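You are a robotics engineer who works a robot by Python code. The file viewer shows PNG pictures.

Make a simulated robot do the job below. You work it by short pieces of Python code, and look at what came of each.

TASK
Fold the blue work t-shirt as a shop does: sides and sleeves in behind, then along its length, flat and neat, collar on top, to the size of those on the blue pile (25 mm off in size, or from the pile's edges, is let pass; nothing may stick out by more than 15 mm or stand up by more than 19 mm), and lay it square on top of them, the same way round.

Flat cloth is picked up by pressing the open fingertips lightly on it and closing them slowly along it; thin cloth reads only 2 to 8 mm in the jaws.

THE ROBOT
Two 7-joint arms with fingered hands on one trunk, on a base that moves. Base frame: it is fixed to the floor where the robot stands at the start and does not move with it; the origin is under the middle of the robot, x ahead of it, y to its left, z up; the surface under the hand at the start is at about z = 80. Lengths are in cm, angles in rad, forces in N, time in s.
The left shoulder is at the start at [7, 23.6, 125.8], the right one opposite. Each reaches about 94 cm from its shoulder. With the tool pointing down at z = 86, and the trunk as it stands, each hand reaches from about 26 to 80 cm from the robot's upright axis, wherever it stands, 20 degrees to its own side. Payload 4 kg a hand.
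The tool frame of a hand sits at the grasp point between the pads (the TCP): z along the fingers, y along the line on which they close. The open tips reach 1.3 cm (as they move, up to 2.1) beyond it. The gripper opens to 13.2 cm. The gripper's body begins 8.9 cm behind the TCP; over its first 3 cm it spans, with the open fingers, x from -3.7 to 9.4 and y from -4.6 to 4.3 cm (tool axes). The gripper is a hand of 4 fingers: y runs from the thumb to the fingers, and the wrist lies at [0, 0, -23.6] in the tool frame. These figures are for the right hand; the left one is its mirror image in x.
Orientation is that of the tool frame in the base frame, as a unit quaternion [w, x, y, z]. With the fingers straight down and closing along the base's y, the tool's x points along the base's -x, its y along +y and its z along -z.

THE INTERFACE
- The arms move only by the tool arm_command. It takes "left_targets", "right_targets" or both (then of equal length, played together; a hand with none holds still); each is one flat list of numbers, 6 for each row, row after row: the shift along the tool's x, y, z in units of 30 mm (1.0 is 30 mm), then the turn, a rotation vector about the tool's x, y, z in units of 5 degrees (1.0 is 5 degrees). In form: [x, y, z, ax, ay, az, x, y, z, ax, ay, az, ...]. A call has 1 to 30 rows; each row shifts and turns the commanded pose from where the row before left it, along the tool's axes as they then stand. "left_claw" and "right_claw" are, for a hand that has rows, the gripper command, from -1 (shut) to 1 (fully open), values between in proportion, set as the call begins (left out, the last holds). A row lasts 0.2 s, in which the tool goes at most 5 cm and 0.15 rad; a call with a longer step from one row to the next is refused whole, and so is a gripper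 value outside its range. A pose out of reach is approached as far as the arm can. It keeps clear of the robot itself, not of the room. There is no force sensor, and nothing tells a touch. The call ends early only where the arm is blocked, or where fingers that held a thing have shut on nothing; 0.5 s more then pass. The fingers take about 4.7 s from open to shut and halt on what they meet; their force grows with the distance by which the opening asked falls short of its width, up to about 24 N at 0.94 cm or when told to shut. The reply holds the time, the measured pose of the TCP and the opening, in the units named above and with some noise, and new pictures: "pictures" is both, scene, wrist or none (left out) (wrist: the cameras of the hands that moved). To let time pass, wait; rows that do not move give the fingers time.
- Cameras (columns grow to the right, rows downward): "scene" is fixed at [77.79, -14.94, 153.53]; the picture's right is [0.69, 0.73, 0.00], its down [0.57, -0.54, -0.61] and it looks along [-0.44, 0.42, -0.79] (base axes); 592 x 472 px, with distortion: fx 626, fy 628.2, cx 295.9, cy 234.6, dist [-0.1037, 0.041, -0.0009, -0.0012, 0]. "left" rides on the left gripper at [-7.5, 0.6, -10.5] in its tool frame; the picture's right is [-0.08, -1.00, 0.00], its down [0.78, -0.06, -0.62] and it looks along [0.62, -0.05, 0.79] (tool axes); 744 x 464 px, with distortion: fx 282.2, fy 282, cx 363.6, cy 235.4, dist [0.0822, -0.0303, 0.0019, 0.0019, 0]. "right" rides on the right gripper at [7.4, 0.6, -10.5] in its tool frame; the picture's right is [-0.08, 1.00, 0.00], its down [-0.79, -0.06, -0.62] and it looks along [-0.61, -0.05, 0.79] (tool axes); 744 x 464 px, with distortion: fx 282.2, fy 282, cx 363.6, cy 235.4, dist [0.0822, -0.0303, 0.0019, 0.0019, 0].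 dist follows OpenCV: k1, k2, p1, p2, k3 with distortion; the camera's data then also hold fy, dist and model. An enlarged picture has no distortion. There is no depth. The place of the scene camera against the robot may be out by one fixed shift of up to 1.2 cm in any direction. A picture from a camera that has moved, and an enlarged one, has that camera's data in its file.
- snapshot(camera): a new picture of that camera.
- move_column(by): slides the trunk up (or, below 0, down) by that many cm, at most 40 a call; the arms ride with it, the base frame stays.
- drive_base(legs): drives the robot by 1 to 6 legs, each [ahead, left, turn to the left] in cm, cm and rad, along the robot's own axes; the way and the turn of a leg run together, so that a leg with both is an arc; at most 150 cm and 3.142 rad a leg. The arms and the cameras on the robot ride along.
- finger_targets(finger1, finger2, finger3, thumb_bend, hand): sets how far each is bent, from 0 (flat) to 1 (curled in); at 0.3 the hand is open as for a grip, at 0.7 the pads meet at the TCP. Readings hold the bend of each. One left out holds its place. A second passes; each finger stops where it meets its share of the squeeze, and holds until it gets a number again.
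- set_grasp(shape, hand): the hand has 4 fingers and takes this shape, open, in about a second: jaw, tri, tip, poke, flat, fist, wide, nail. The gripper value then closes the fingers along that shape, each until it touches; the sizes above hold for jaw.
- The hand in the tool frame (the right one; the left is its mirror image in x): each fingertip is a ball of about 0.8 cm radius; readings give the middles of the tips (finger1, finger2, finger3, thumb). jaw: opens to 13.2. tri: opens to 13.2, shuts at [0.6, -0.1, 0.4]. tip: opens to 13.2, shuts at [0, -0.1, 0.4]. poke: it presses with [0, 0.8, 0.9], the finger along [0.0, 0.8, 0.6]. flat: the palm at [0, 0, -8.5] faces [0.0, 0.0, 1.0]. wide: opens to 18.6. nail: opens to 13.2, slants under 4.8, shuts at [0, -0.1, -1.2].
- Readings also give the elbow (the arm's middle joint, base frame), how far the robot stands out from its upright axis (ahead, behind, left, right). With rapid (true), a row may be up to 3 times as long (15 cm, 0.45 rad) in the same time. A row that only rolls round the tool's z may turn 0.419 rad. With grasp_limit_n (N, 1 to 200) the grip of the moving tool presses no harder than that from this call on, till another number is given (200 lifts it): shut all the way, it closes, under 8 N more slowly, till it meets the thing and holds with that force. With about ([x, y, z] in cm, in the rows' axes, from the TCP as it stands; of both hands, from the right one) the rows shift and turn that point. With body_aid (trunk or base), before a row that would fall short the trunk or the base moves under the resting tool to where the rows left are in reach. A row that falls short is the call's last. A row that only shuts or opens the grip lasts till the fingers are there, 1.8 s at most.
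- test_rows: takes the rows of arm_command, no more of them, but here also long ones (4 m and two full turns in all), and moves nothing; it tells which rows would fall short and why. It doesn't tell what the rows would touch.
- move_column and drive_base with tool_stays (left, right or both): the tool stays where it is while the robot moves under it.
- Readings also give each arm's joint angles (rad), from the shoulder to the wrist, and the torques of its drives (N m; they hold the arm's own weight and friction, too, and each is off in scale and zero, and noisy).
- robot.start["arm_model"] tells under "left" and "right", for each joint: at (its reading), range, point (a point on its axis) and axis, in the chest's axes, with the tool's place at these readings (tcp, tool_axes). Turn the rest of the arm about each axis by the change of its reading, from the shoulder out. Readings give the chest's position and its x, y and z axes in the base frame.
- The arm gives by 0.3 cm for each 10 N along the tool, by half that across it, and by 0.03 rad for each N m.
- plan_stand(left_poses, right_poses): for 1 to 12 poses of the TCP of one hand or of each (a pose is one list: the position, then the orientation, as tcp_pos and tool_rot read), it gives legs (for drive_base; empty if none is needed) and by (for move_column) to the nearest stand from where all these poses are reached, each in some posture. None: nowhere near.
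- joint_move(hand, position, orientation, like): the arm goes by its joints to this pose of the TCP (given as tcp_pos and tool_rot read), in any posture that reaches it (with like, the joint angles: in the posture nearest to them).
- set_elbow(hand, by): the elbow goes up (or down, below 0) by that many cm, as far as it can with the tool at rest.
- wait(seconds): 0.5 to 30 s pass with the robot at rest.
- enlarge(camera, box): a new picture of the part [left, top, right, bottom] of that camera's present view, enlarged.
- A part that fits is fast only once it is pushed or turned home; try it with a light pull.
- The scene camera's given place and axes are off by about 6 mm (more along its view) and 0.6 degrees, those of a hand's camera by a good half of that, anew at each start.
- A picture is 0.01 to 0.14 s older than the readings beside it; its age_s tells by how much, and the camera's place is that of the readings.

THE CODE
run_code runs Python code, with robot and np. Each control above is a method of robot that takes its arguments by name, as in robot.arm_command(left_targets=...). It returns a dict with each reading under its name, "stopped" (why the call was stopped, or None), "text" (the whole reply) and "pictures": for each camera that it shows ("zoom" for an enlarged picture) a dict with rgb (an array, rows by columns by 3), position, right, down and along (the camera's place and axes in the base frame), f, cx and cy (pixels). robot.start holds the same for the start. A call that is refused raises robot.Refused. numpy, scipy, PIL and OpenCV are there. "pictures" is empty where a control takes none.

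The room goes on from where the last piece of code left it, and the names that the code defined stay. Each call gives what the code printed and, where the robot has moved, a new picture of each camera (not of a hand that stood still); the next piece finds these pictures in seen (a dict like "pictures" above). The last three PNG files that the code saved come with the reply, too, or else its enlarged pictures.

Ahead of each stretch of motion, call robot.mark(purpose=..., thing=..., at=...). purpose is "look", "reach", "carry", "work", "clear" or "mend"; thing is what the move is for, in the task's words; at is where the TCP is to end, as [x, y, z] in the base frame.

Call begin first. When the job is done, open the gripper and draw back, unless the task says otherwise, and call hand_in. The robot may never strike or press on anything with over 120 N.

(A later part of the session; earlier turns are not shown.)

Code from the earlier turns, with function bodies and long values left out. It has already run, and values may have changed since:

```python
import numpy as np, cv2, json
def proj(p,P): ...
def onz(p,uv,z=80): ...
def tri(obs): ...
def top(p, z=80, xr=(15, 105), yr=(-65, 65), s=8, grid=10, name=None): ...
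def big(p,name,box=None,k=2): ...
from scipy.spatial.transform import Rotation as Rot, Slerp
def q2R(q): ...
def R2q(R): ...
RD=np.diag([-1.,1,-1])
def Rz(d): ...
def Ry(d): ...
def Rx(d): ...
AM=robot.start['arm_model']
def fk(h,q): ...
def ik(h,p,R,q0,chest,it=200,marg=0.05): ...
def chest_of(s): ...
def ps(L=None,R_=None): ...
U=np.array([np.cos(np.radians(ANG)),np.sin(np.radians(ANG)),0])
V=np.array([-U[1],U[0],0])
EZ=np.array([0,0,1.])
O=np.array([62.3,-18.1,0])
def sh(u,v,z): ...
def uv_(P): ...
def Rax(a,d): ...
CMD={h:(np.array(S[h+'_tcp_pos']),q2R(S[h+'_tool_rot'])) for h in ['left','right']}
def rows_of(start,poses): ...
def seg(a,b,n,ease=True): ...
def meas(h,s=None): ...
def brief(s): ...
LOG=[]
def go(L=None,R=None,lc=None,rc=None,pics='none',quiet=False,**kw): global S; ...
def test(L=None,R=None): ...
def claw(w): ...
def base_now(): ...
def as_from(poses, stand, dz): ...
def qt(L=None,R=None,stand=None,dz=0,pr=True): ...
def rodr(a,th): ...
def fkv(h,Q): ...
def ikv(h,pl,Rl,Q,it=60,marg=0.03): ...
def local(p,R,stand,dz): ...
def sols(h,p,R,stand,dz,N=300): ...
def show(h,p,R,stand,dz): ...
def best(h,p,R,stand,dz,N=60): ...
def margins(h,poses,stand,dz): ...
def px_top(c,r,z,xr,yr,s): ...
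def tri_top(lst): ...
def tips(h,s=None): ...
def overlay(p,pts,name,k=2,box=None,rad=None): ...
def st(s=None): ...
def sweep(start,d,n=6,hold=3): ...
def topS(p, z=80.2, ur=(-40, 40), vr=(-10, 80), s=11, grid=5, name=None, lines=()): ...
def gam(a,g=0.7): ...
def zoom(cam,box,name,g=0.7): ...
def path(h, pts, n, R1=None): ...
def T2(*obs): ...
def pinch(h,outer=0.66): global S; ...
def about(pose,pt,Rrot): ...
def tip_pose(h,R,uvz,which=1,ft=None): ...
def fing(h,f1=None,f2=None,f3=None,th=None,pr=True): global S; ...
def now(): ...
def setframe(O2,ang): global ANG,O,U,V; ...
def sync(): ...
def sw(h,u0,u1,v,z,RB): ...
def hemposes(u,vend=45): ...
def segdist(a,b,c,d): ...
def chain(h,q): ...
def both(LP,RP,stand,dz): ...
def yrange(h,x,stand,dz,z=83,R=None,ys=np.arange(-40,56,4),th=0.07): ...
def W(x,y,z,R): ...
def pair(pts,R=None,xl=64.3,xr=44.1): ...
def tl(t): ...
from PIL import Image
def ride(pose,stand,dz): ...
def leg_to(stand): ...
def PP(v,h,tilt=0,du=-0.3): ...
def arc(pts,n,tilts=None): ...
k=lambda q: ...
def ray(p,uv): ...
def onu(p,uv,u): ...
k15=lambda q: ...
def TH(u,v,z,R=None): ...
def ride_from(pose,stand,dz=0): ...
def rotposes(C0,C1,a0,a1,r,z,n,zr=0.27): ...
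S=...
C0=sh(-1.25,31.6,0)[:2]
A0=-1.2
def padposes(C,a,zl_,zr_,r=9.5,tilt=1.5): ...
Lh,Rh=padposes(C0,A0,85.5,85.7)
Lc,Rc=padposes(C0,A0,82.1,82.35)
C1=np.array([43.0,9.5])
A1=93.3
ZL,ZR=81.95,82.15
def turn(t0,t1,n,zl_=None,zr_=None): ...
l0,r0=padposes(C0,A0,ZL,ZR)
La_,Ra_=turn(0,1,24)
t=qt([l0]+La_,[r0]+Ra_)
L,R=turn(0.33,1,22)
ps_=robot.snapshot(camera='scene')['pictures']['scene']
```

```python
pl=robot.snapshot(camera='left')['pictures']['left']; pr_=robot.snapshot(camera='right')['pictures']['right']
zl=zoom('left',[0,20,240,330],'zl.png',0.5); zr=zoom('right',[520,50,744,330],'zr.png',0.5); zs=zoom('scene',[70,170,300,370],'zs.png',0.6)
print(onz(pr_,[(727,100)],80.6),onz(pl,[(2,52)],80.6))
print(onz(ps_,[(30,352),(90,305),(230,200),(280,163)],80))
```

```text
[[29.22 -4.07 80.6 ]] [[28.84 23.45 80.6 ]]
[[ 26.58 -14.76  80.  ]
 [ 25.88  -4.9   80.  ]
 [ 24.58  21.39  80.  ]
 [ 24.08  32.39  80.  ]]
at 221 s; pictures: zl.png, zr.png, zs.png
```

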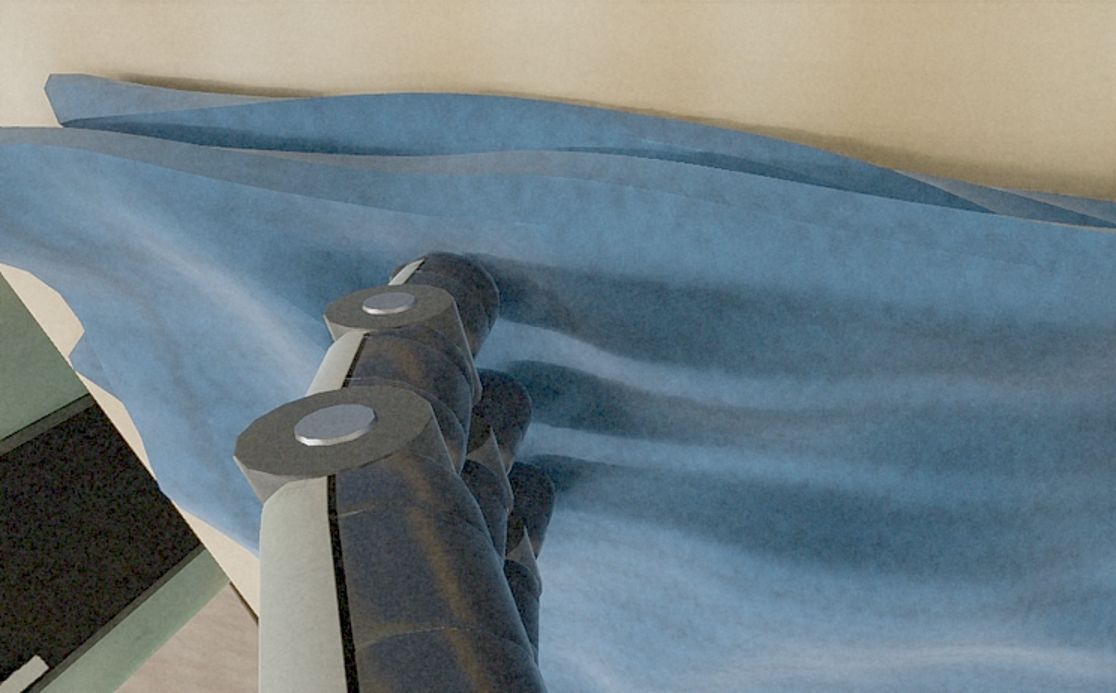

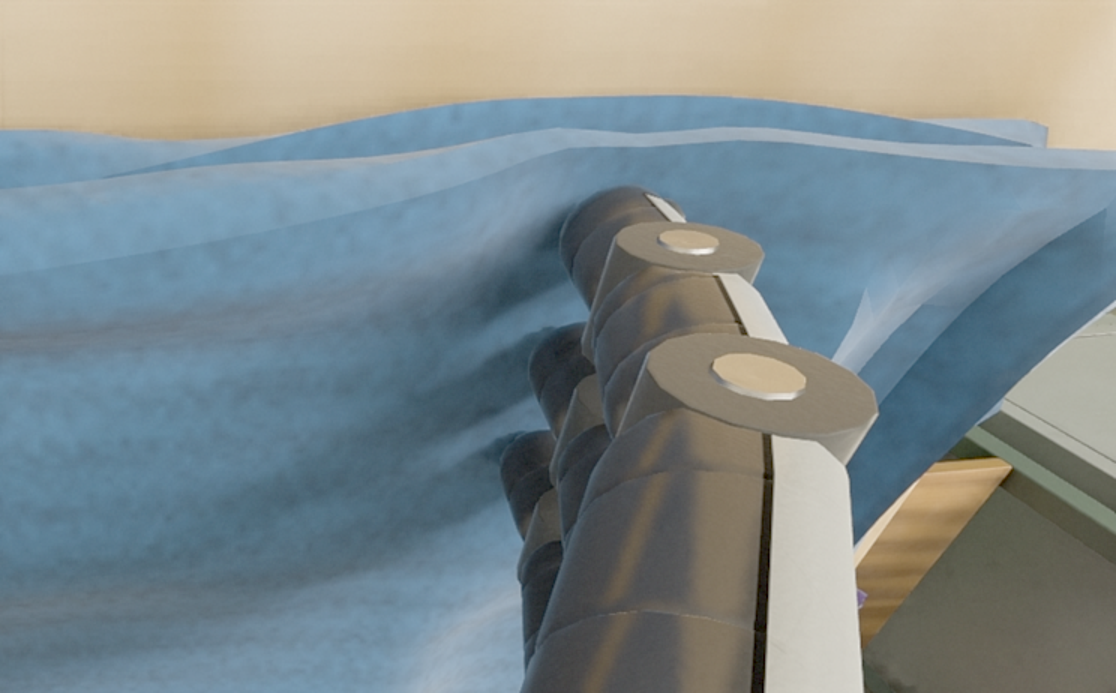

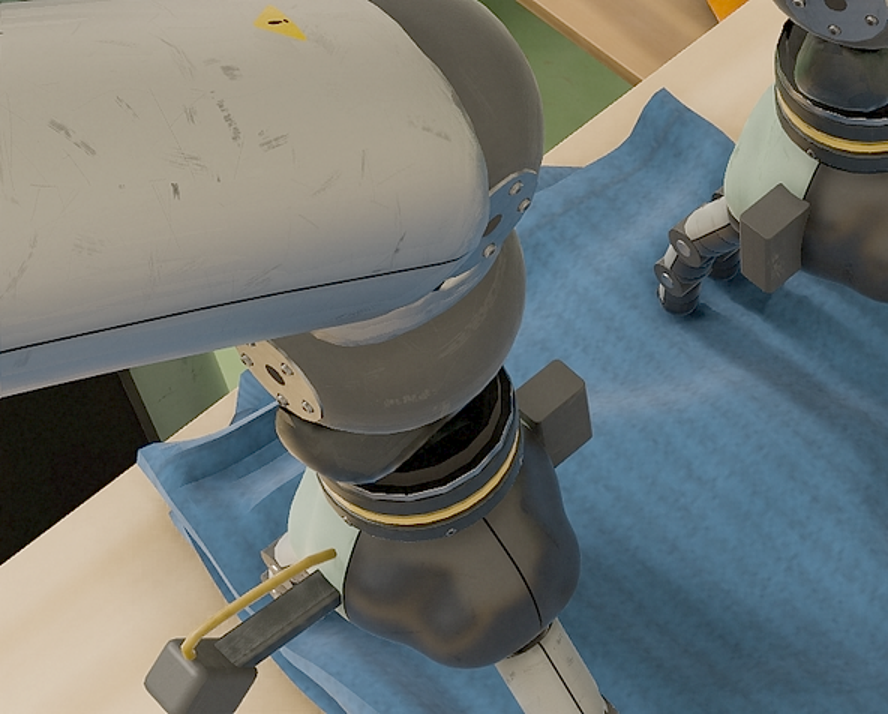

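```python
C2=C1+6.9*Rz(183.0)[:2,0]; A2=95.2
def slide(Ca,Aa,Cb,Ab,n):
    Ls=[];Rs=[]
    for i in range(1,n+1):
        s=i/n; s=0.5*s+0.5*(3*s*s-2*s**3)
        l,r=padposes(Ca+(Cb-Ca)*s,Aa+(Ab-Aa)*s,ZL,ZR); Ls.append(l); Rs.append(r)
    return Ls,Rs
L,R=slide(C1,A1,C2,A2,9); t=qt(L,R)
if 'every row' in t:
    robot.mark(purpose='work',thing='folded blue work t-shirt: slide its collar end over the table edge',at=[float(x) for x in L[-1][0]])
    go(L,R); st()
    ps_=robot.snapshot(camera='scene')['pictures']['scene']
    zl=zoom('left',[0,20,300,400],'zl.png',0.5); zr=zoom('right',[444,50,744,430],'zr.png',0.5); zs=zoom('scene',[40,150,290,370],'zs.png',0.6)
```

```text
(np.float64(8.89), np.float64(-2.79), np.float64(0.17188733853924698)) 0 every row is in reach
t 222.8 stopped None base [8.88, -2.79, 0.003] chest z 138.6
  left [35.34 18.7  82.12] err [0.09 0.1  0.17] rot err [ 0.1 -0.2 -0.3] w 13.09 bend [0.3, 0.3, 0.3, 0.3]
     q [1.009, 0.878, -1.925, 2.143, -1.047, -0.695, -0.346] tq [13.9, 4.59, 2.79, 6.66, -0.29, 0.36, -0.01] elb [36.29, 45.5, 124.71]
  right [37.02 -0.36 82.28] err [ 0.05 -0.04  0.13] rot err [ 0.  -0.6  0.1] w 13.01 bend [0.3, 0.3, 0.3, 0.31]
     q [1.344, -0.082, -2.243, 1.82, -0.977, -0.358, 0.204] tq [13.08, -3.37, 6.31, 3.86, 0.22, 0.63, -0.02] elb [49.19, -21.1, 128.99]
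left cmd z 81.95 z 82.12 tips z [81.83 81.75 81.71 81.57] ft [ 7.27  0.46  7.37  0.54  7.45  0.58 -7.54  0.38] w 13.09 tq [13.9, 4.59, 2.79, 6.66, -0.29, 0.36, -0.01]
right cmd z 82.15 z 82.28 tips z [81.85 81.92 81.92 81.88] ft [ 7.37  0.55  7.4   0.48  7.39  0.47 -7.56  0.28] w 13.01 tq [13.08, -3.37, 6.31, 3.86, 0.22, 0.63, -0.02]
at 224 s; pictures: scene, right, left, zl.png, zr.png, zs.png
```

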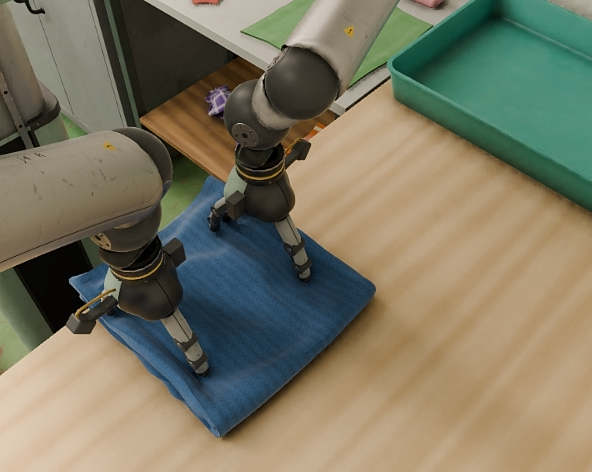

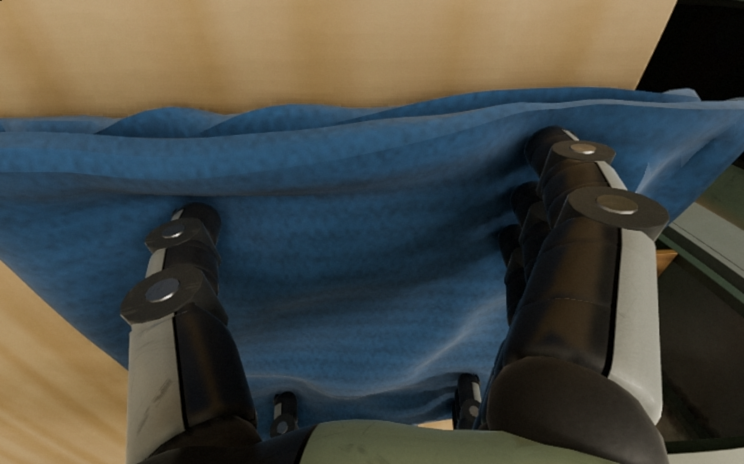

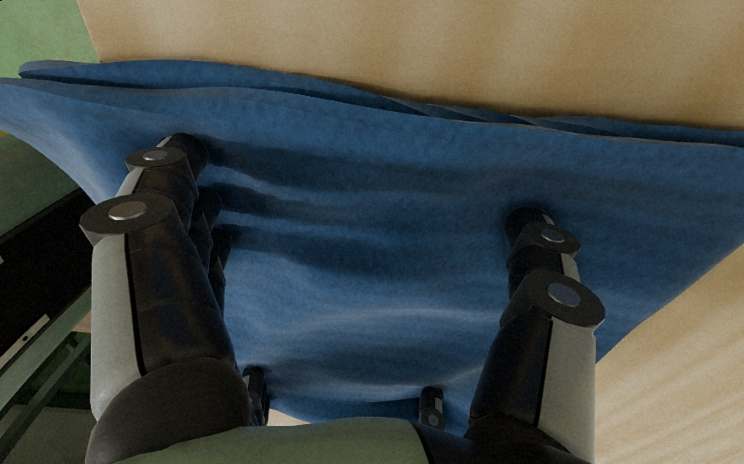

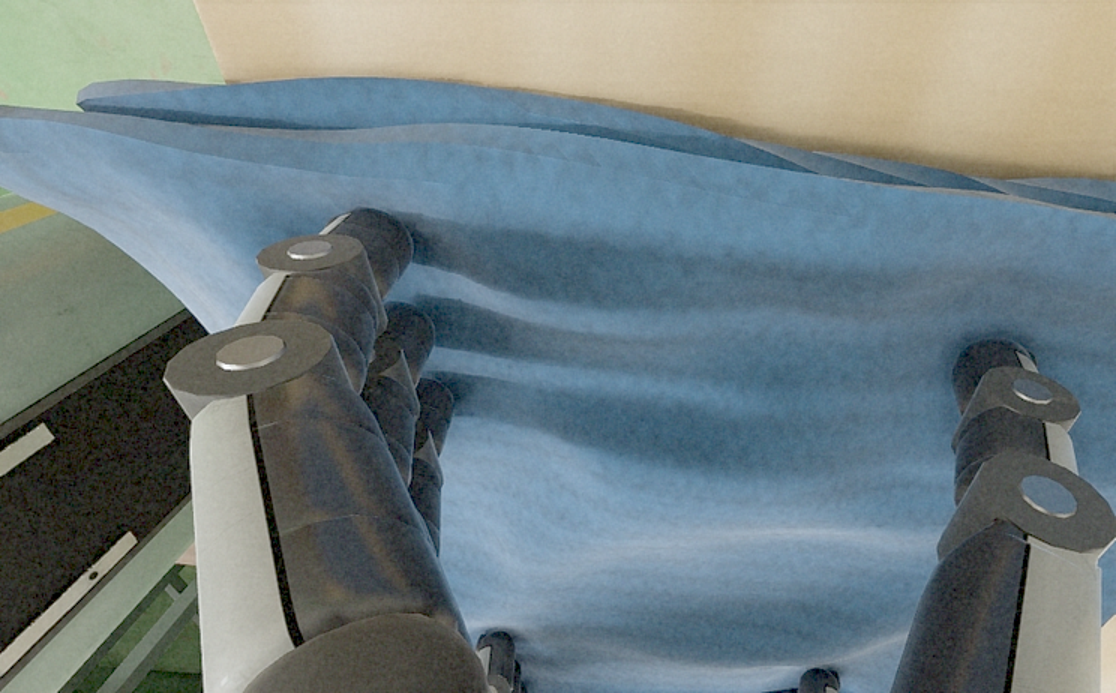

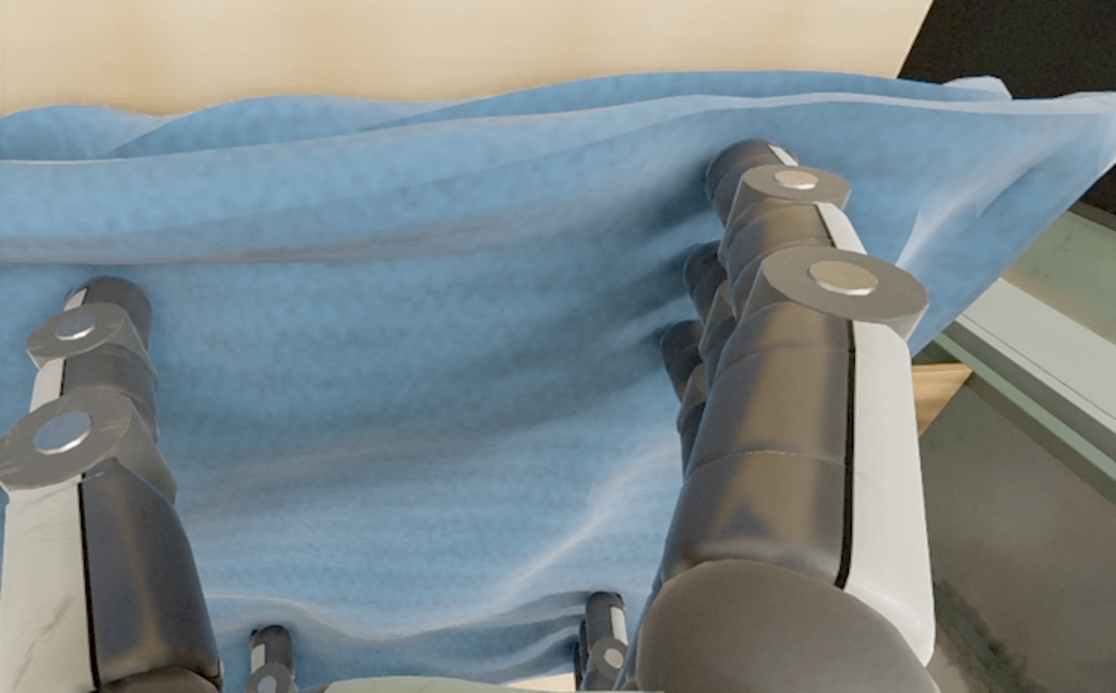

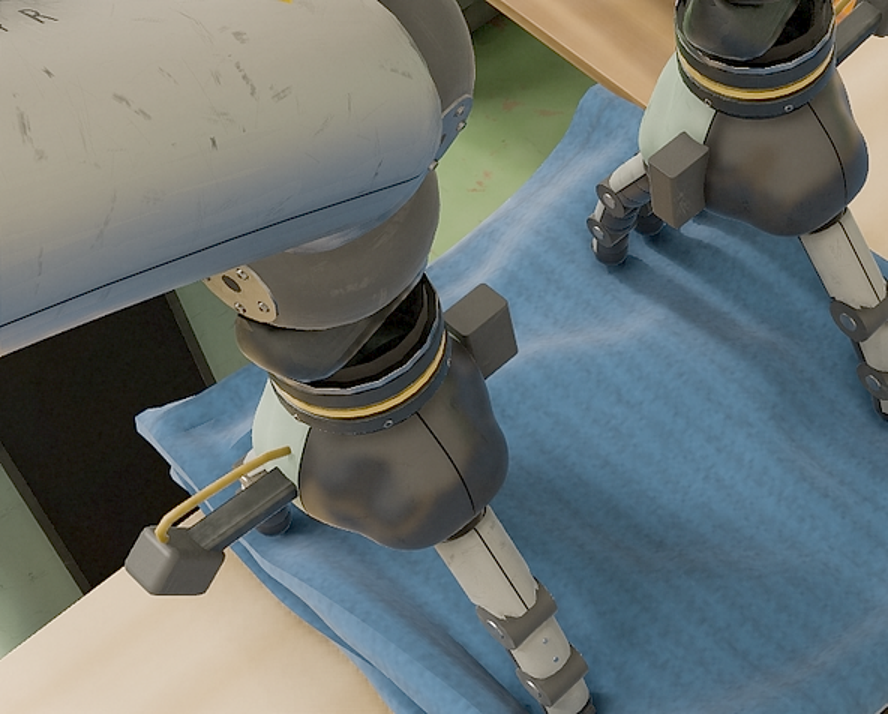

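```python
setframe(np.array([25.15,9.3,0.]),93.0); print(O,U,V)
RE=Rz(93.0)@RD
def tl(t): return Rax(U,t)@RE
print(tl(-60)[:,2],tl(-60)[:,1],tl(60)[:,2])
def EP(v,z,t,ul=11.8,ur=-11.8): return (sh(ul,v,z),tl(t)),(sh(ur,v,z),tl(t))
seq=[(14,86,-50),(4.5,81.5,-60),(3,80.5,-70),(-2,92,-55),(-12,104,-45),(-28,113,-35),(-32,112,-35)]
for stand in [(-14,7.3,3),(-17,7.1,3),(-20,7,3),(-23,6.8,3)]:
    m=both([EP(*q)[0] for q in seq],[EP(*q)[1] for q in seq],stand,13); print(stand,np.round(m[:,0],2),np.round(m[:,1],2))
for v in (4.5,14,24):
    l,r=EP(v,81.5,-60)
    q=robot.plan_stand(left_poses=[list(l[0])+R2q(l[1])],right_poses=[list(r[0])+R2q(r[1])]); print(v,q['legs'],q['by'])
```

```text
[25.15  9.3   0.  ] [-0.05  1.    0.  ] [-1.   -0.05  0.  ]
[ 0.86  0.05 -0.5 ] [-0.5  -0.03 -0.87] [-0.86 -0.05 -0.5 ]
(-14, 7.3, 3) [0.02 0.09 0.03 0.28 0.26 0.45 0.5 ] [0.02 0.11 0.03 0.25 0.25 0.45 0.49]
(-17, 7.1, 3) [0.1  0.18 0.13 0.36 0.31 0.47 0.52] [0.03 0.11 0.12 0.37 0.34 0.46 0.49]
(-20, 7, 3) [0.17 0.13 0.13 0.31 0.39 0.5  0.53] [0.17 0.19 0.2  0.33 0.4  0.48 0.52]
(-23, 6.8, 3) [0.16 0.21 0.27 0.26 0.47 0.51 0.54] [0.22 0.24 0.26 0.26 0.48 0.51 0.53]
4.5 [[-15.0, 0.0, 0.0]] 0.0
14 [[-22.5, 0.0, 0.0]] 0.0
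24 [[-37.5, 0.0, 0.0]] 0.0
at 224 s; pictures: scene
```

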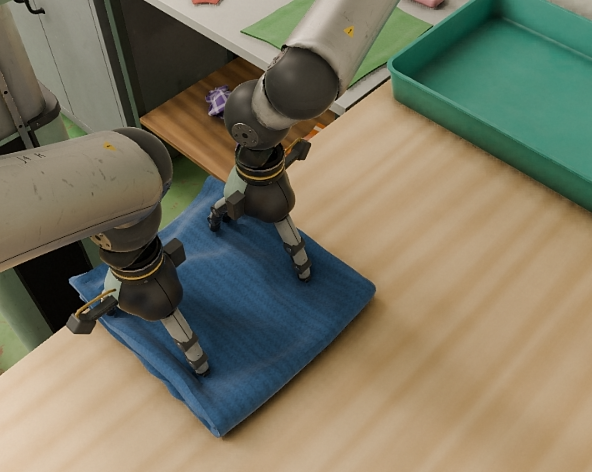

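```python
stand=(-22,6.9,3)
Lu=(CMD['left'][0]+6*EZ,CMD['left'][1]); Ru=(CMD['right'][0]+6*EZ,CMD['right'][1])
L0=ride(Lu,stand,0); R0r=ride(Ru,stand,0); print(L0[0],R0r[0])
Lp,Rp=EP(11,84,-60)
L=seg(L0,Lp,12); R=seg(R0r,Rp,12)
ex=[EP(*q) for q in [(4.5,81.5,-60),(3,80.5,-70),(-2,92,-55),(-12,104,-45),(-28,113,-35),(-32,112,-35),(-12,100,-50),(3,83,-60)]]
t=qt(L+[e[0] for e in ex],R+[e[1] for e in ex],stand,0)
if 'every row' in t:
    robot.mark(purpose='reach',thing='hem corners of the folded blue work t-shirt, from the table edge',at=[float(x) for x in sh(11.8,4.5,81.5)])
    go(seg(CMD['left'],Lu,4),seg(CMD['right'],Ru,4),quiet=True)
    S=robot.drive_base(legs=[leg_to(stand)]); LOG.append(S); sync(); brief(S)
    L=seg(CMD['left'],Lp,15); R=seg(CMD['right'],Rp,15)
    t=qt(L,R)
    if 'every row' in t:
        go(L,R,lc=claw(5),rc=claw(5))
```

```text
[ 3.28 29.56 87.95] [ 5.93 10.75 88.15]
(-22, 6.9, 3) 0 right hand would fall short: row 7, 8, 9, 10, 11, 12, 13, 14, 15 (row 7: joint 3, 5 at its end (1 is at the shoulder); short by 0.3 cm and 0.017 rad; another posture of t
at 224 s; pictures: scene
```

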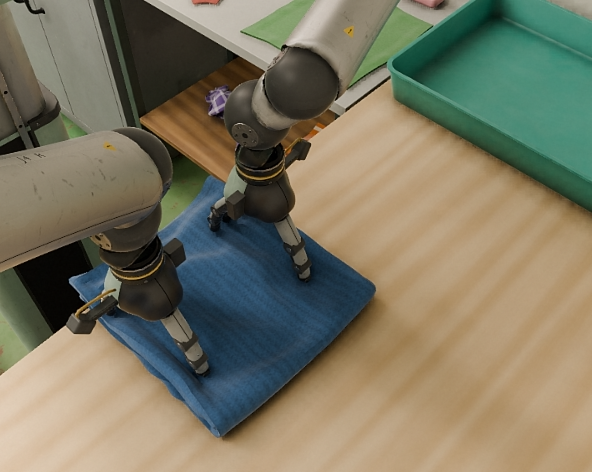

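```python
def qfull(L=None,R=None,stand=None,dz=0):
    a={}
    if stand is None: b=base_now(); stand=(b[0],b[1],np.degrees(b[2]))
    if L is not None: a['left_targets']=rows_of(CMD['left'],as_from(L,stand,dz))
    if R is not None: a['right_targets']=rows_of(CMD['right'],as_from(R,stand,dz))
    return robot.test_rows(**a)['text']
print(qfull(L+[e[0] for e in ex],R+[e[1] for e in ex],stand,0))
for h,P in [('left',Lp),('right',Rp),('left',ex[0][0]),('right',ex[0][1]),('right',ex[4][1])]:
    m,q,e=best(h,P[0],P[1],stand,13,N=200); print(h,round(m,2),np.round(q,2),np.round(e,1))
print(AM['right']['range'])
```

```text
right hand would fall short: row 7, 8, 9, 10, 11, 12, 13, 14, 15 (row 7: joint 3, 5 at its end (1 is at the shoulder); short by 0.3 cm and 0.017 rad; another posture of the arm reaches the last pose; with body_aid the robot looks for a place from which the rows are in reach)
left fingertips at the last pose, as now bent (base frame): [[49.9, 11.3, 76.4], [49.9, 9.0, 76.4], [49.9, 6.7, 76.4], [57.2, 9.0, 89.5]]
right fingertips at the last pose, as now bent (base frame): [[49.9, -16.9, 76.4], [49.9, -14.6, 76.4], [49.9, -12.3, 76.4], [57.2, -14.6, 89.3]]
left 0.13 [ 0.97  0.24 -2.43  1.89 -0.83 -1.88  0.1 ] [ 33.6  29.7 -21.1]
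right 0.13 [ 0.98  0.24 -2.44  1.89 -0.84 -1.88  0.1 ] [ 33.7 -30.1 -21. ]
left 0.32 [ 0.02  0.5  -1.37  1.68  1.14 -0.52 -2.68] [  7.9  37.4 -31.8]
right 0.3 [ 0.06  0.52 -1.43  1.68  1.17 -0.55 -2.65] [  9.1 -38.2 -31.6]
right 0.51 [ 1.85  0.35 -2.04  1.4  -0.95 -0.21 -0.52] [ 39.3 -32.9   8. ]
[[-1.15192, 2.96706], [-0.40143, 2.56563], [-2.56563, 2.56563], [0.03491, 2.51327], [-1.46608, 1.46608], [-2.00713, 2.00713], [-3.00197, 3.00197]]
at 224 s; pictures: scene
```

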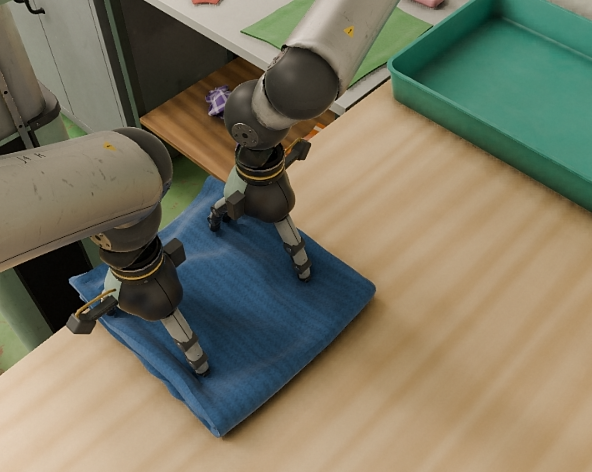

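```python
def seg2(a,b,n,pw=1.0):
    sl=Rot.from_matrix(b[1]@a[1].T).as_rotvec(); out=[]
    for i in range(1,n+1):
        t=i/n; t=0.5*t+0.5*(3*t*t-2*t**3)
        out.append((a[0]+(np.asarray(b[0])-a[0])*(1-(1-t)**pw),Rot.from_rotvec(sl*t**pw).as_matrix()@a[1]))
    return out
for stand in [(-22,6.9,3),(-25,6.7,3),(-28,6.5,3)]:
  for tilt in (-50,-60):
    Lp,Rp=EP(10,84,tilt)
    ex=[EP(*q) for q in [(4.5,81.5,tilt),(3,80.5,tilt-5),(-2,92,-50),(-12,104,-45),(-28,113,-35),(-32,112,-35),(-12,100,-50),(3,83,tilt)]]
    for mode in ('ride','stay'):
        L0,R0r=(ride(Lu,stand,0),ride(Ru,stand,0)) if mode=='ride' else (Lu,Ru)
        L=[L0]+seg2(L0,Lp,12,1.6); R=[R0r]+seg2(R0r,Rp,12,1.6)
        print(tilt,mode,end=' '); qt(L+[e[0] for e in ex],R+[e[1] for e in ex],stand,0)
```

```text
-50 ride (-22, 6.9, 3) 0 left hand would fall short: row 15 (row 15: joint 3 at its end (1 is at the shoulder); short by 1.0 cm and 0.035 rad; another posture of the arm reaches the last pose || right hand would fall short: row 15 (row 15: joint 3 at its end (1 is at the shoulder); short by 1.4 cm and 0.07 rad; another posture of the arm reaches the last pose
-50 stay (-22, 6.9, 3) 0 left hand would fall short: row 15 (row 15: joint 3 at its end (1 is at the shoulder); short by 1.0 cm and 0.035 rad; another posture of the arm reaches the last pose || right hand would fall short: row 15 (row 15: joint 3 at its end (1 is at the shoulder); short by 1.4 cm and 0.07 rad; another posture of the arm reaches the last pose
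-60 ride (-22, 6.9, 3) 0 every row is in reach
-60 stay (-22, 6.9, 3) 0 every row is in reach
-50 ride (-25, 6.7, 3) 0 left hand would fall short: row 14, 15, 16, 21 (row 14: joint 3 at its end (1 is at the shoulder); short by 1.5 cm and 0.0 rad; another posture of the arm reaches the las || right hand would fall short: row 14, 15, 16, 21 (row 14: joint 3 at its end (1 is at the shoulder); short by 1.8 cm and 0.0 rad; another posture of the arm reaches the la
-50 stay (-25, 6.7, 3) 0 left hand would fall short: row 14, 15, 16, 21 (row 14: joint 3 at its end (1 is at the shoulder); short by 1.7 cm and 0.0 rad; another posture of the arm reaches the las || right hand would fall short: row 14, 15, 16, 21 (row 14: joint 3 at its end (1 is at the shoulder); short by 1.8 cm and 0.0 rad; another posture of the arm reaches the la
-60 ride (-25, 6.7, 3) 0 left hand would fall short: row 15 (row 15: joint 3, 5 at its end (1 is at the shoulder); short by 0.7 cm and 0.017 rad; another posture of the arm reaches the last pose || right hand would fall short: row 15, 16 (row 15: joint 3 at its end (1 is at the shoulder); short by 1.0 cm and 0.035 rad; another posture of the arm reaches the last pos
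-60 stay (-25, 6.7, 3) 0 left hand would fall short: row 15 (row 15: joint 3, 5 at its end (1 is at the shoulder); short by 0.9 cm and 0.035 rad; another posture of the arm reaches the last pose || right hand would fall short: row 15, 16 (row 15: joint 3 at its end (1 is at the shoulder); short by 1.0 cm and 0.035 rad; another posture of the arm reaches the last pos
-50 ride (-28, 6.5, 3) 0 left hand would fall short: row 14, 15, 16 (row 14: joint 3 at its end (1 is at the shoulder); short by 3.5 cm and 0.0 rad; another posture of the arm reaches the last po || right hand would fall short: row 14, 15, 16 (row 14: joint 3 at its end (1 is at the shoulder); short by 3.7 cm and 0.0 rad; another posture of the arm reaches the last p
-50 stay (-28, 6.5, 3) 0 left hand would fall short: row 14, 15, 16 (row 14: joint 3 at its end (1 is at the shoulder); short by 3.5 cm and 0.0 rad; another posture of the arm reaches the last po || right hand would fall short: row 14, 15, 16 (row 14: joint 3 at its end (1 is at the shoulder); short by 3.5 cm and 0.0 rad; another posture of the arm reaches the last p
-60 ride (-28, 6.5, 3) 0 left hand would fall short: row 14, 15, 16 (row 14: joint 3 at its end (1 is at the shoulder); short by 2.1 cm and 0.0 rad; another posture of the arm reaches the last po || right hand would fall short: row 14, 15, 16 (row 14: joint 3 at its end (1 is at the shoulder); short by 2.1 cm and 0.0 rad; another posture of the arm reaches the last p
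-60 stay (-28, 6.5, 3) 0 left hand would fall short: row 14, 15, 16 (row 14: joint 3 at its end (1 is at the shoulder); short by 2.1 cm and 0.0 rad; another posture of the arm reaches the last po || right hand would fall short: row 14, 15, 16 (row 14: joint 3 at its end (1 is at the shoulder); short by 2.1 cm and 0.0 rad; another posture of the arm reaches the last p
at 224 s; pictures: scene
```

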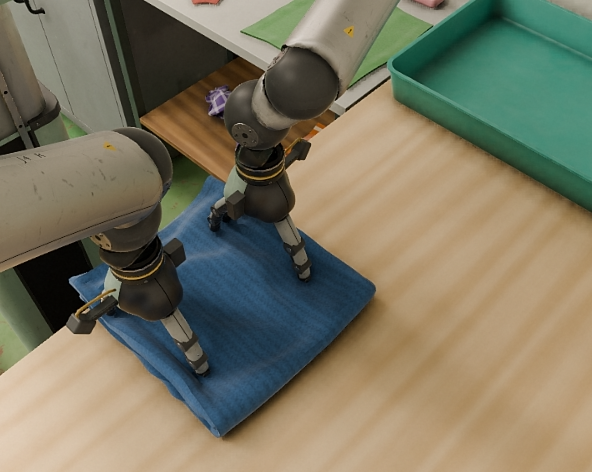

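```python
import itertools
for sx,dz in itertools.product((-13,-16,-19,-22),(-8,-4,0,5)):
    stand=(sx,9.3-0.052*(25.15-sx),3); res=[]
    for tilt in (-40,-50,-60,-70):
        Lp,Rp=EP(10,84,tilt)
        ex=[EP(*q) for q in [(5,82,tilt),(5,80,tilt),(2,80,tilt),(5,78,tilt),(2,82,tilt)]]
        L0,R0r=ride(Lu,stand,dz),ride(Ru,stand,dz)
        L=[L0]+seg2(L0,Lp,12,1.6); R=[R0r]+seg2(R0r,Rp,12,1.6)
        t=qt(L+[e[0] for e in ex],R+[e[1] for e in ex],stand,dz,pr=False)
        import re
        res.append('OK' if 'every row' in t else '|'.join(re.findall(r'(\w)\w+ hand would fall short: row ([\d, ]+)',t)[i][0]+re.findall(r'(\w)\w+ hand would fall short: row ([\d, ]+)',t)[i][1].replace(' ','') for i in range(len(re.findall(r'hand would fall',t)))))
    print(sx,dz,res)
```

```text
-13 -8 ['l10,11,12,13,14,15,16,17,18|r10,11,12,13,14,15,16,17,18', 'l9,10,11,12,13,14,15,16,17,18|r9,10,11,12,13,14,15,16,17,18', 'l8,9,10,11,12,13,14,15,16,17,18|r8,9,10,11,12,13,14,15,16,17,18', 'l8,9,10,11,12,13,14,15,16,17,18|r8,9,10,11,12,13,14,15,16,17,18']
-13 -4 ['l11,12,13,14,15,16,17,18|r11,12,13,14,15,16,17,18', 'l10,11,12,13,14,15,16,17,18|r10,11,12,13,14,15,16,17,18', 'l9,10,11,12,13,14,15,16,17,18|r9,10,11,12,13,14,15,16,17,18', 'l8,9,10,11,12,13,14,15,16,17,18|r8,9,10,11,12,13,14,15,16,17,18']
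-13 0 ['l11,12,13,14,15|r11,12,13,14,15', 'l10,11,12,13,14,15,16,17,18|r10,11,12,13,14,15,16,17,18', 'l9,10,11,12,13,14,15,16,17,18|r9,10,11,12,13,14,15,16,17,18', 'l8,9,10,11,12,13,14,15,16,17,18|r8,9,10,11,12,13,14,15,16,17,18']
-13 5 ['l15,16,17,18|r15,16,17,18', 'l16,17|r16,17', 'r9,10,11,12,13,14,15,16,17,18', 'l13,14|r9,10,11,12,13,14,15,16,17,18']
-16 -8 ['l11,12,13,14,15,17|r11,12,13,14,15,17', 'l10,11,12,13,14,15,16,17,18|r10,11,12,13,14,15,16,17,18', 'l9,10,11,12,13,14,15,16,17,18|r9,10,11,12,13,14,15,16,17,18', 'l8,9,10,11,12,13,14,15,16,17,18|r8,9,10,11,12,13,14,15,16,17,18']
-16 -4 ['l11,12,13,14,15|r11,12,13,14,15', 'l10,11,12,13,14,15,16,17,18|r10,11,12,13,14,15,16,17,18', 'l9,10,11,12,13,14,15,16,17,18|r9,10,11,12,13,14,15,16,17,18', 'l9,10,11,12,13,14,15,16,17,18|r9,10,11,12,13,14,15,16,17,18']
-16 0 ['r12,13,14', 'r10,11,12,13,14,15,16,17,18', 'r9,10,11,12,13,14,15,16,17,18', 'l13,14|r9,10,11,12,13,14,15,16,17,18']
-16 5 ['l14,15,16,17|r14,15,16,17', 'l15,16,17,18|r15,16,17,18', 'l16,17|r16,17', 'l13|r13']
-19 -8 ['l12,13,14|r12,13,14', 'l11,12,13,14,15,16,17,18|r11,12,13,14,15,16,17,18', 'l10,11,12,13,14,15,16,17,18|r10,11,12,13,14,15,16,17,18', 'l9,10,11,12,13,14,15,16,17,18|r9,10,11,12,13,14,15,16,17,18']
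-19 -4 ['l12,13,14|r12,13,14', 'l11,12,13,14,15,16,17,18|r11,12,13,14,15,16,17,18', 'l10,11,12,13,14,15,16,17,18|r10,11,12,13,14,15,16,17,18', 'l9,10,11,12,13,14,15,16,17,18|r9,10,11,12,13,14,15,16,17,18']
-19 0 ['OK', 'l16,17|r11,12,13,14,15,16,17', 'r10,11,12,13,14,15,16,17,18', 'l13|r9,10,11,12,13,14,15,16,17,18']
-19 5 ['OK', 'l14,15,16,17,18|r14,15,16,17,18', 'l15,16,17,18|r15,16,17,18', 'l16,17|r16,17']
-22 -8 ['l13|r13', 'l11,12,13,14,15,17|r11,12,13,14,15,17', 'l10,11,12,13,14,15,16,17,18|r10,11,12,13,14,15,16,17,18', 'l9,10,11,12,13,14,15,16,17,18|r9,10,11,12,13,14,15,16,17,18']
-22 -4 ['OK', 'l11,12,13,14,15|r11,12,13,14,15', 'l10,11,12,13,14,15,16,17,18|r10,11,12,13,14,15,16,17,18', 'l9,10,11,12,13,14,15,16,17,18|r9,10,11,12,13,14,15,16,17,18']
-22 0 ['OK', 'l15,16,17,18|r15,16,17,18', 'l16|r16', 'r10,11,12,13,14,15,16,17,18']
-22 5 ['OK', 'l14,15,16,17,18|r14,15,16,17,18', 'l14,15,16,17,18|r14,15,16,17,18', 'l15,16,17,18|r15,16,17,18']
at 224 s; pictures: scene
```

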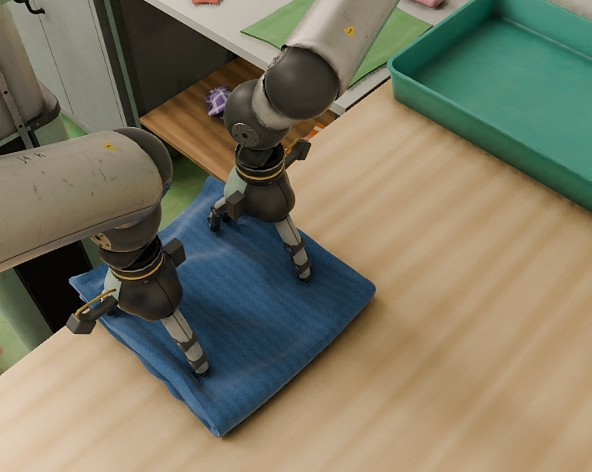

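```python
def RY(t,sw_,h):
    s=1 if h=='left' else -1
    return tl(t)@Rot.from_rotvec([0,np.radians(s*sw_),0]).as_matrix()
print(RY(-50,20,'left')[:,2],RY(-50,20,'right')[:,2])
def EP(v,z,t,sw_=0,ul=11.8,ur=-11.8): return (sh(ul,v,z),RY(t,sw_,'left')),(sh(ur,v,z),RY(t,sw_,'right'))
def short(t):
    return 'OK' if 'every row' in t else '|'.join(a+b.replace(' ','') for a,b in re.findall(r'(\w)\w+ hand would fall short: row ([\d, ]+)',t))
for sx,dz,sw_ in itertools.product((-19,-22,-25),(-4,0),(-20,0,15,30)):
    stand=(sx,9.3-0.052*(25.15-sx),3); res=[]
    for tilt in (-45,-55,-65):
        Lp,Rp=EP(10,84,tilt,sw_)
        ex=[EP(*q,sw_) for q in [(5,82,tilt),(5,80,tilt),(2,80,tilt),(5,78,tilt),(2,82,tilt)]]
        L0,R0r=ride(Lu,stand,dz),ride(Ru,stand,dz)
        L=[L0]+seg2(L0,Lp,12,1.6); R=[R0r]+seg2(R0r,Rp,12,1.6)
        res.append(short(qt(L+[e[0] for e in ex],R+[e[1] for e in ex],stand,dz,pr=False)))
    print(sx,dz,sw_,res)
```

```text
[ 0.74 -0.3  -0.6 ] [ 0.7   0.38 -0.6 ]
-19 -4 -20 ['l8,9,10,11,12,13,14,15,16,17,18|r11,12,13,14,15,16,17,18', 'l8,9,10,11,12,13,14,15,16,17,18|r10,11,12,13,14,15,16,17,18', 'l7,8,9,10,11,12,13,14,15,16,17,18|r9,10,11,12,13,14,15,16,17,18']
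-19 -4 0 ['l11,12,13,14,15|r11,12,13,14,15', 'l10,11,12,13,14,15,16,17,18|r10,11,12,13,14,15,16,17,18', 'l9,10,11,12,13,14,15,16,17,18|r9,10,11,12,13,14,15,16,17,18']
-19 -4 15 ['r11', 'r10', 'l9|r13,14,16,17,18']
-19 -4 30 ['OK', 'OK', 'OK']
-19 0 -20 ['l8,9,10,11,12,13,14,15,16,17,18|r11,12,13,14,15,16,17,18', 'l8,9,10,11,12,13,14,15,16,17,18|r10,11,12,13,14,15,16,17,18', 'l8,9,10,11,12,13,14,15,16,17,18|r9,10,11,12,13,14,15,16,17,18']
-19 0 0 ['l16,17|r16,17', 'r10,11,12,13,14,15,16,17,18', 'r10,11,12,13,14,15,16,17,18']
-19 0 15 ['OK', 'r10', 'r9']
-19 0 30 ['OK', 'OK', 'OK']
-22 -4 -20 ['l8,9,10,11,12,13,14,15,16,17,18|r12,13,14,15,16,17,18', 'l8,9,10,11,12,13,14,15,16,17,18|r11,12,13,14,15,16,17,18', 'l8,9,10,11,12,13,14,15,16,17,18|r10,11,12,13,14,15,16,17,18']
-22 -4 0 ['l12,13,14|r12,13,14', 'l11,12,13,14,15,16,17,18|r11,12,13,14,15,16,17,18', 'l10,11,12,13,14,15,16,17,18|r10,11,12,13,14,15,16,17,18']
-22 -4 15 ['OK', 'r10', 'OK']
-22 -4 30 ['OK', 'OK', 'OK']
-22 0 -20 ['l9,12,13,14,15,17,18|r9,12,13,14,15,17,18', 'l10,11,12,13,14,15,16,17,18|r10,11,12,13,14,15,16,17,18', 'l8,9,10,11,12,13,14,15,16,17,18|r10,11,12,13,14,15,16,17,18']
-22 0 0 ['l15|r15', 'l16,17|r16,17,18', 'OK']
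-22 0 15 ['OK', 'OK', 'r9']
-22 0 30 ['OK', 'OK', 'OK']
-25 -4 -20 ['l9,12,13,14,15,17|r9,12,13,14,15,17', 'l8,9,10,11,12,13,14,15,16,17,18|r11,12,13,14,15,16,17,18', 'l8,9,10,11,12,13,14,15,16,17,18|r10,11,12,13,14,15,16,17,18']
-25 -4 0 ['OK', 'l16|r16,17', 'r10,11,12,13,14,15,16,17,18']
-25 -4 15 ['OK', 'OK', 'r10']
-25 -4 30 ['OK', 'OK', 'OK']
-25 0 -20 ['l9,10,12,13,14|r10,12,13,14', 'l8,9,11,12,13,14,15,16,17,18|r9,11,12,13,14,15,16,17,18', 'l10,11,12,13,14,15,16,17,18|r10,11,12,13,14,15,16,17,18']
-25 0 0 ['OK', 'l15,16,17,18|r15,16,17,18', 'l16,17|r16,17']
-25 0 15 ['OK', 'OK', 'OK']
-25 0 30 ['OK', 'OK', 'OK']
at 224 s; pictures: scene
```

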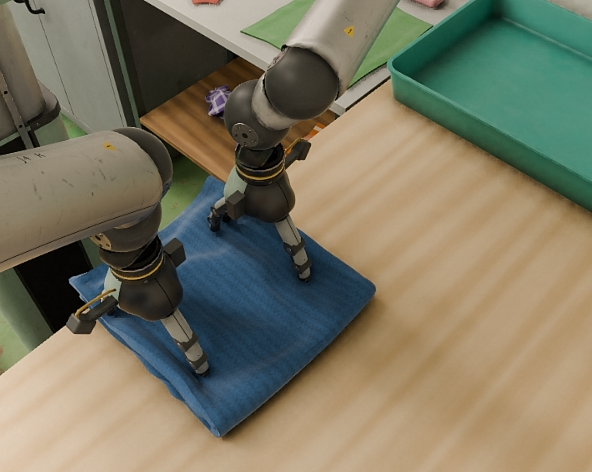

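```python
stand=(-22,6.85,3); SW=22
L0=ride(Lu,stand,0); R0r=ride(Ru,stand,0)
Lp,Rp=EP(11,84,-55,SW)
L=seg2(L0,Lp,14,1.6); R=seg2(R0r,Rp,14,1.6)
ex=[EP(*q,SW) for q in [(4.5,81.5,-55),(3,80,-60),(-2,92,-55),(-12,104,-45),(-28,113,-35),(-32,112,-35),(-12,100,-50),(3,83,-60),(2,79,-60),(-5,100,-40),(-20,120,-10)]]
t=qt(L+[e[0] for e in ex],R+[e[1] for e in ex],stand,0)
if 'every row' in t:
    robot.mark(purpose='reach',thing='hem corners of the folded blue work t-shirt, from the table edge',at=[float(x) for x in sh(11.8,4.5,81.5)])
    go(seg(CMD['left'],Lu,4),seg(CMD['right'],Ru,4),quiet=True)
    S=robot.drive_base(legs=[leg_to(stand)]); LOG.append(S); sync(); brief(S)
    L=seg2(CMD['left'],Lp,16,1.6); R=seg2(CMD['right'],Rp,16,1.6)
    t=qt(L,R)
    if 'every row' in t:
        go(L,R,lc=claw(5),rc=claw(5))
```

```text
(-22, 6.85, 3) 0 every row is in reach
t 228.7 stopped None base [-22.11, 6.88, 0.046] chest z 138.71
  left [ 3.4  29.39 88.  ] err [0. 0. 0.] rot err [0. 0. 0.] w 13.16 bend [0.3, 0.3, 0.3, 0.29]
     q [1.133, 0.892, -1.901, 2.304, -1.225, -0.625, -0.141] tq [14.82, 4.27, 3.31, 6.66, -0.1, 0.04, 0.07] elb [4.1, 56.91, 127.62]
  right [ 5.91 10.58 88.07] err [0. 0. 0.] rot err [0. 0. 0.] w 13.16 bend [0.3, 0.3, 0.3, 0.29]
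     q [1.461, -0.063, -2.157, 1.962, -1.056, -0.295, 0.311] tq [14.52, -3.43, 7.8, 3.63, 0.04, -0.07, 0.05] elb [19.87, -10.01, 133.29]
(np.float64(-22.11), np.float64(6.88), np.float64(2.635605857601787)) 0 every row is in reach
t 232.4 stopped None base [-22.16, 6.9, 0.046] chest z 138.71
  left [13.3  20.47 84.13] err [-0.25 -0.04  0.13] rot err [-0.  -0.1  0.1] w 4.93 bend [0.55, 0.55, 0.55, 0.55]
     q [0.538, 0.806, -2.143, 1.93, 1.131, -0.503, -2.217] tq [7.94, 6.51, 1.13, 8.31, 1.29, 0.5, 0.02] elb [-5.52, 54.51, 115.6]
  right [14.59 -3.05 84.1 ] err [-0.19  0.01  0.1 ] rot err [ 0.1 -0.1  0.3] w 5.0 bend [0.55, 0.55, 0.55, 0.55]
     q [0.726, 0.709, -2.414, 1.908, 1.26, -0.579, -2.129] tq [8.19, 2.76, 2.43, 6.77, 1.13, 0.66, 0.07] elb [3.6, -36.53, 116.5]
at 232 s; pictures: scene, right, left
```

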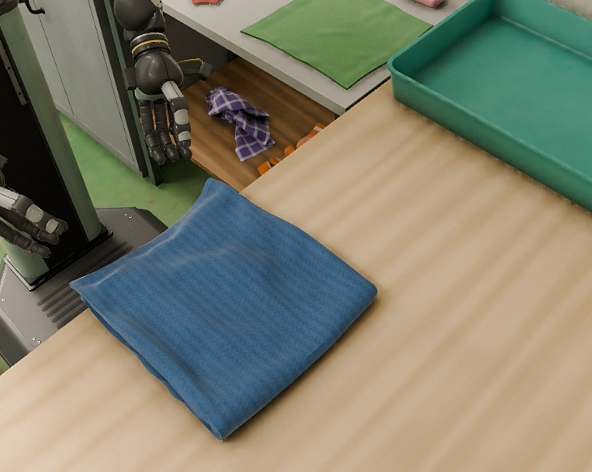

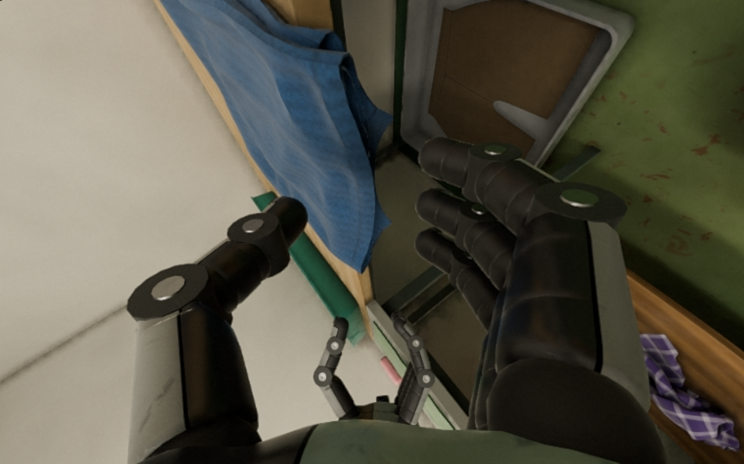

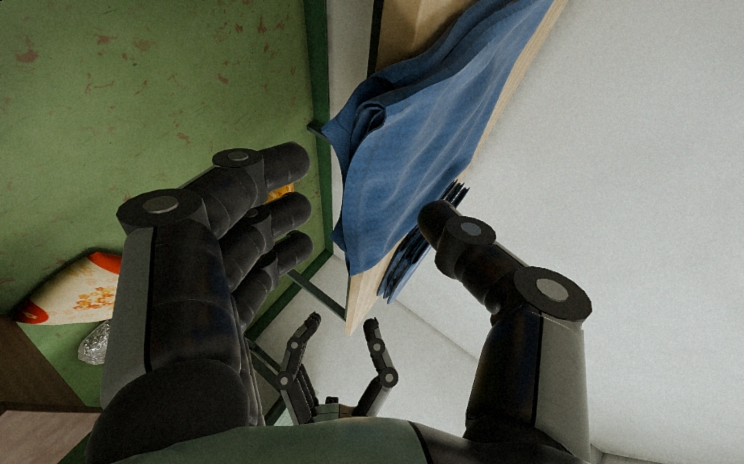

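```python
def upright(z,name,g=0.5,sc=1.5):
    Image.fromarray(gam(z['rgb'],g)).resize((int(z['rgb'].shape[1]*sc),int(z['rgb'].shape[0]*sc)),Image.BICUBIC).save(name)
zl=zoom('left',[290,10,490,290],'zl.png',0.5); zr=zoom('right',[250,0,450,290],'zr.png',0.5); zs=zoom('scene',[55,165,265,350],'zs.png',0.6)
```

```text
at 232 s; pictures: zl.png, zr.png, zs.png
```

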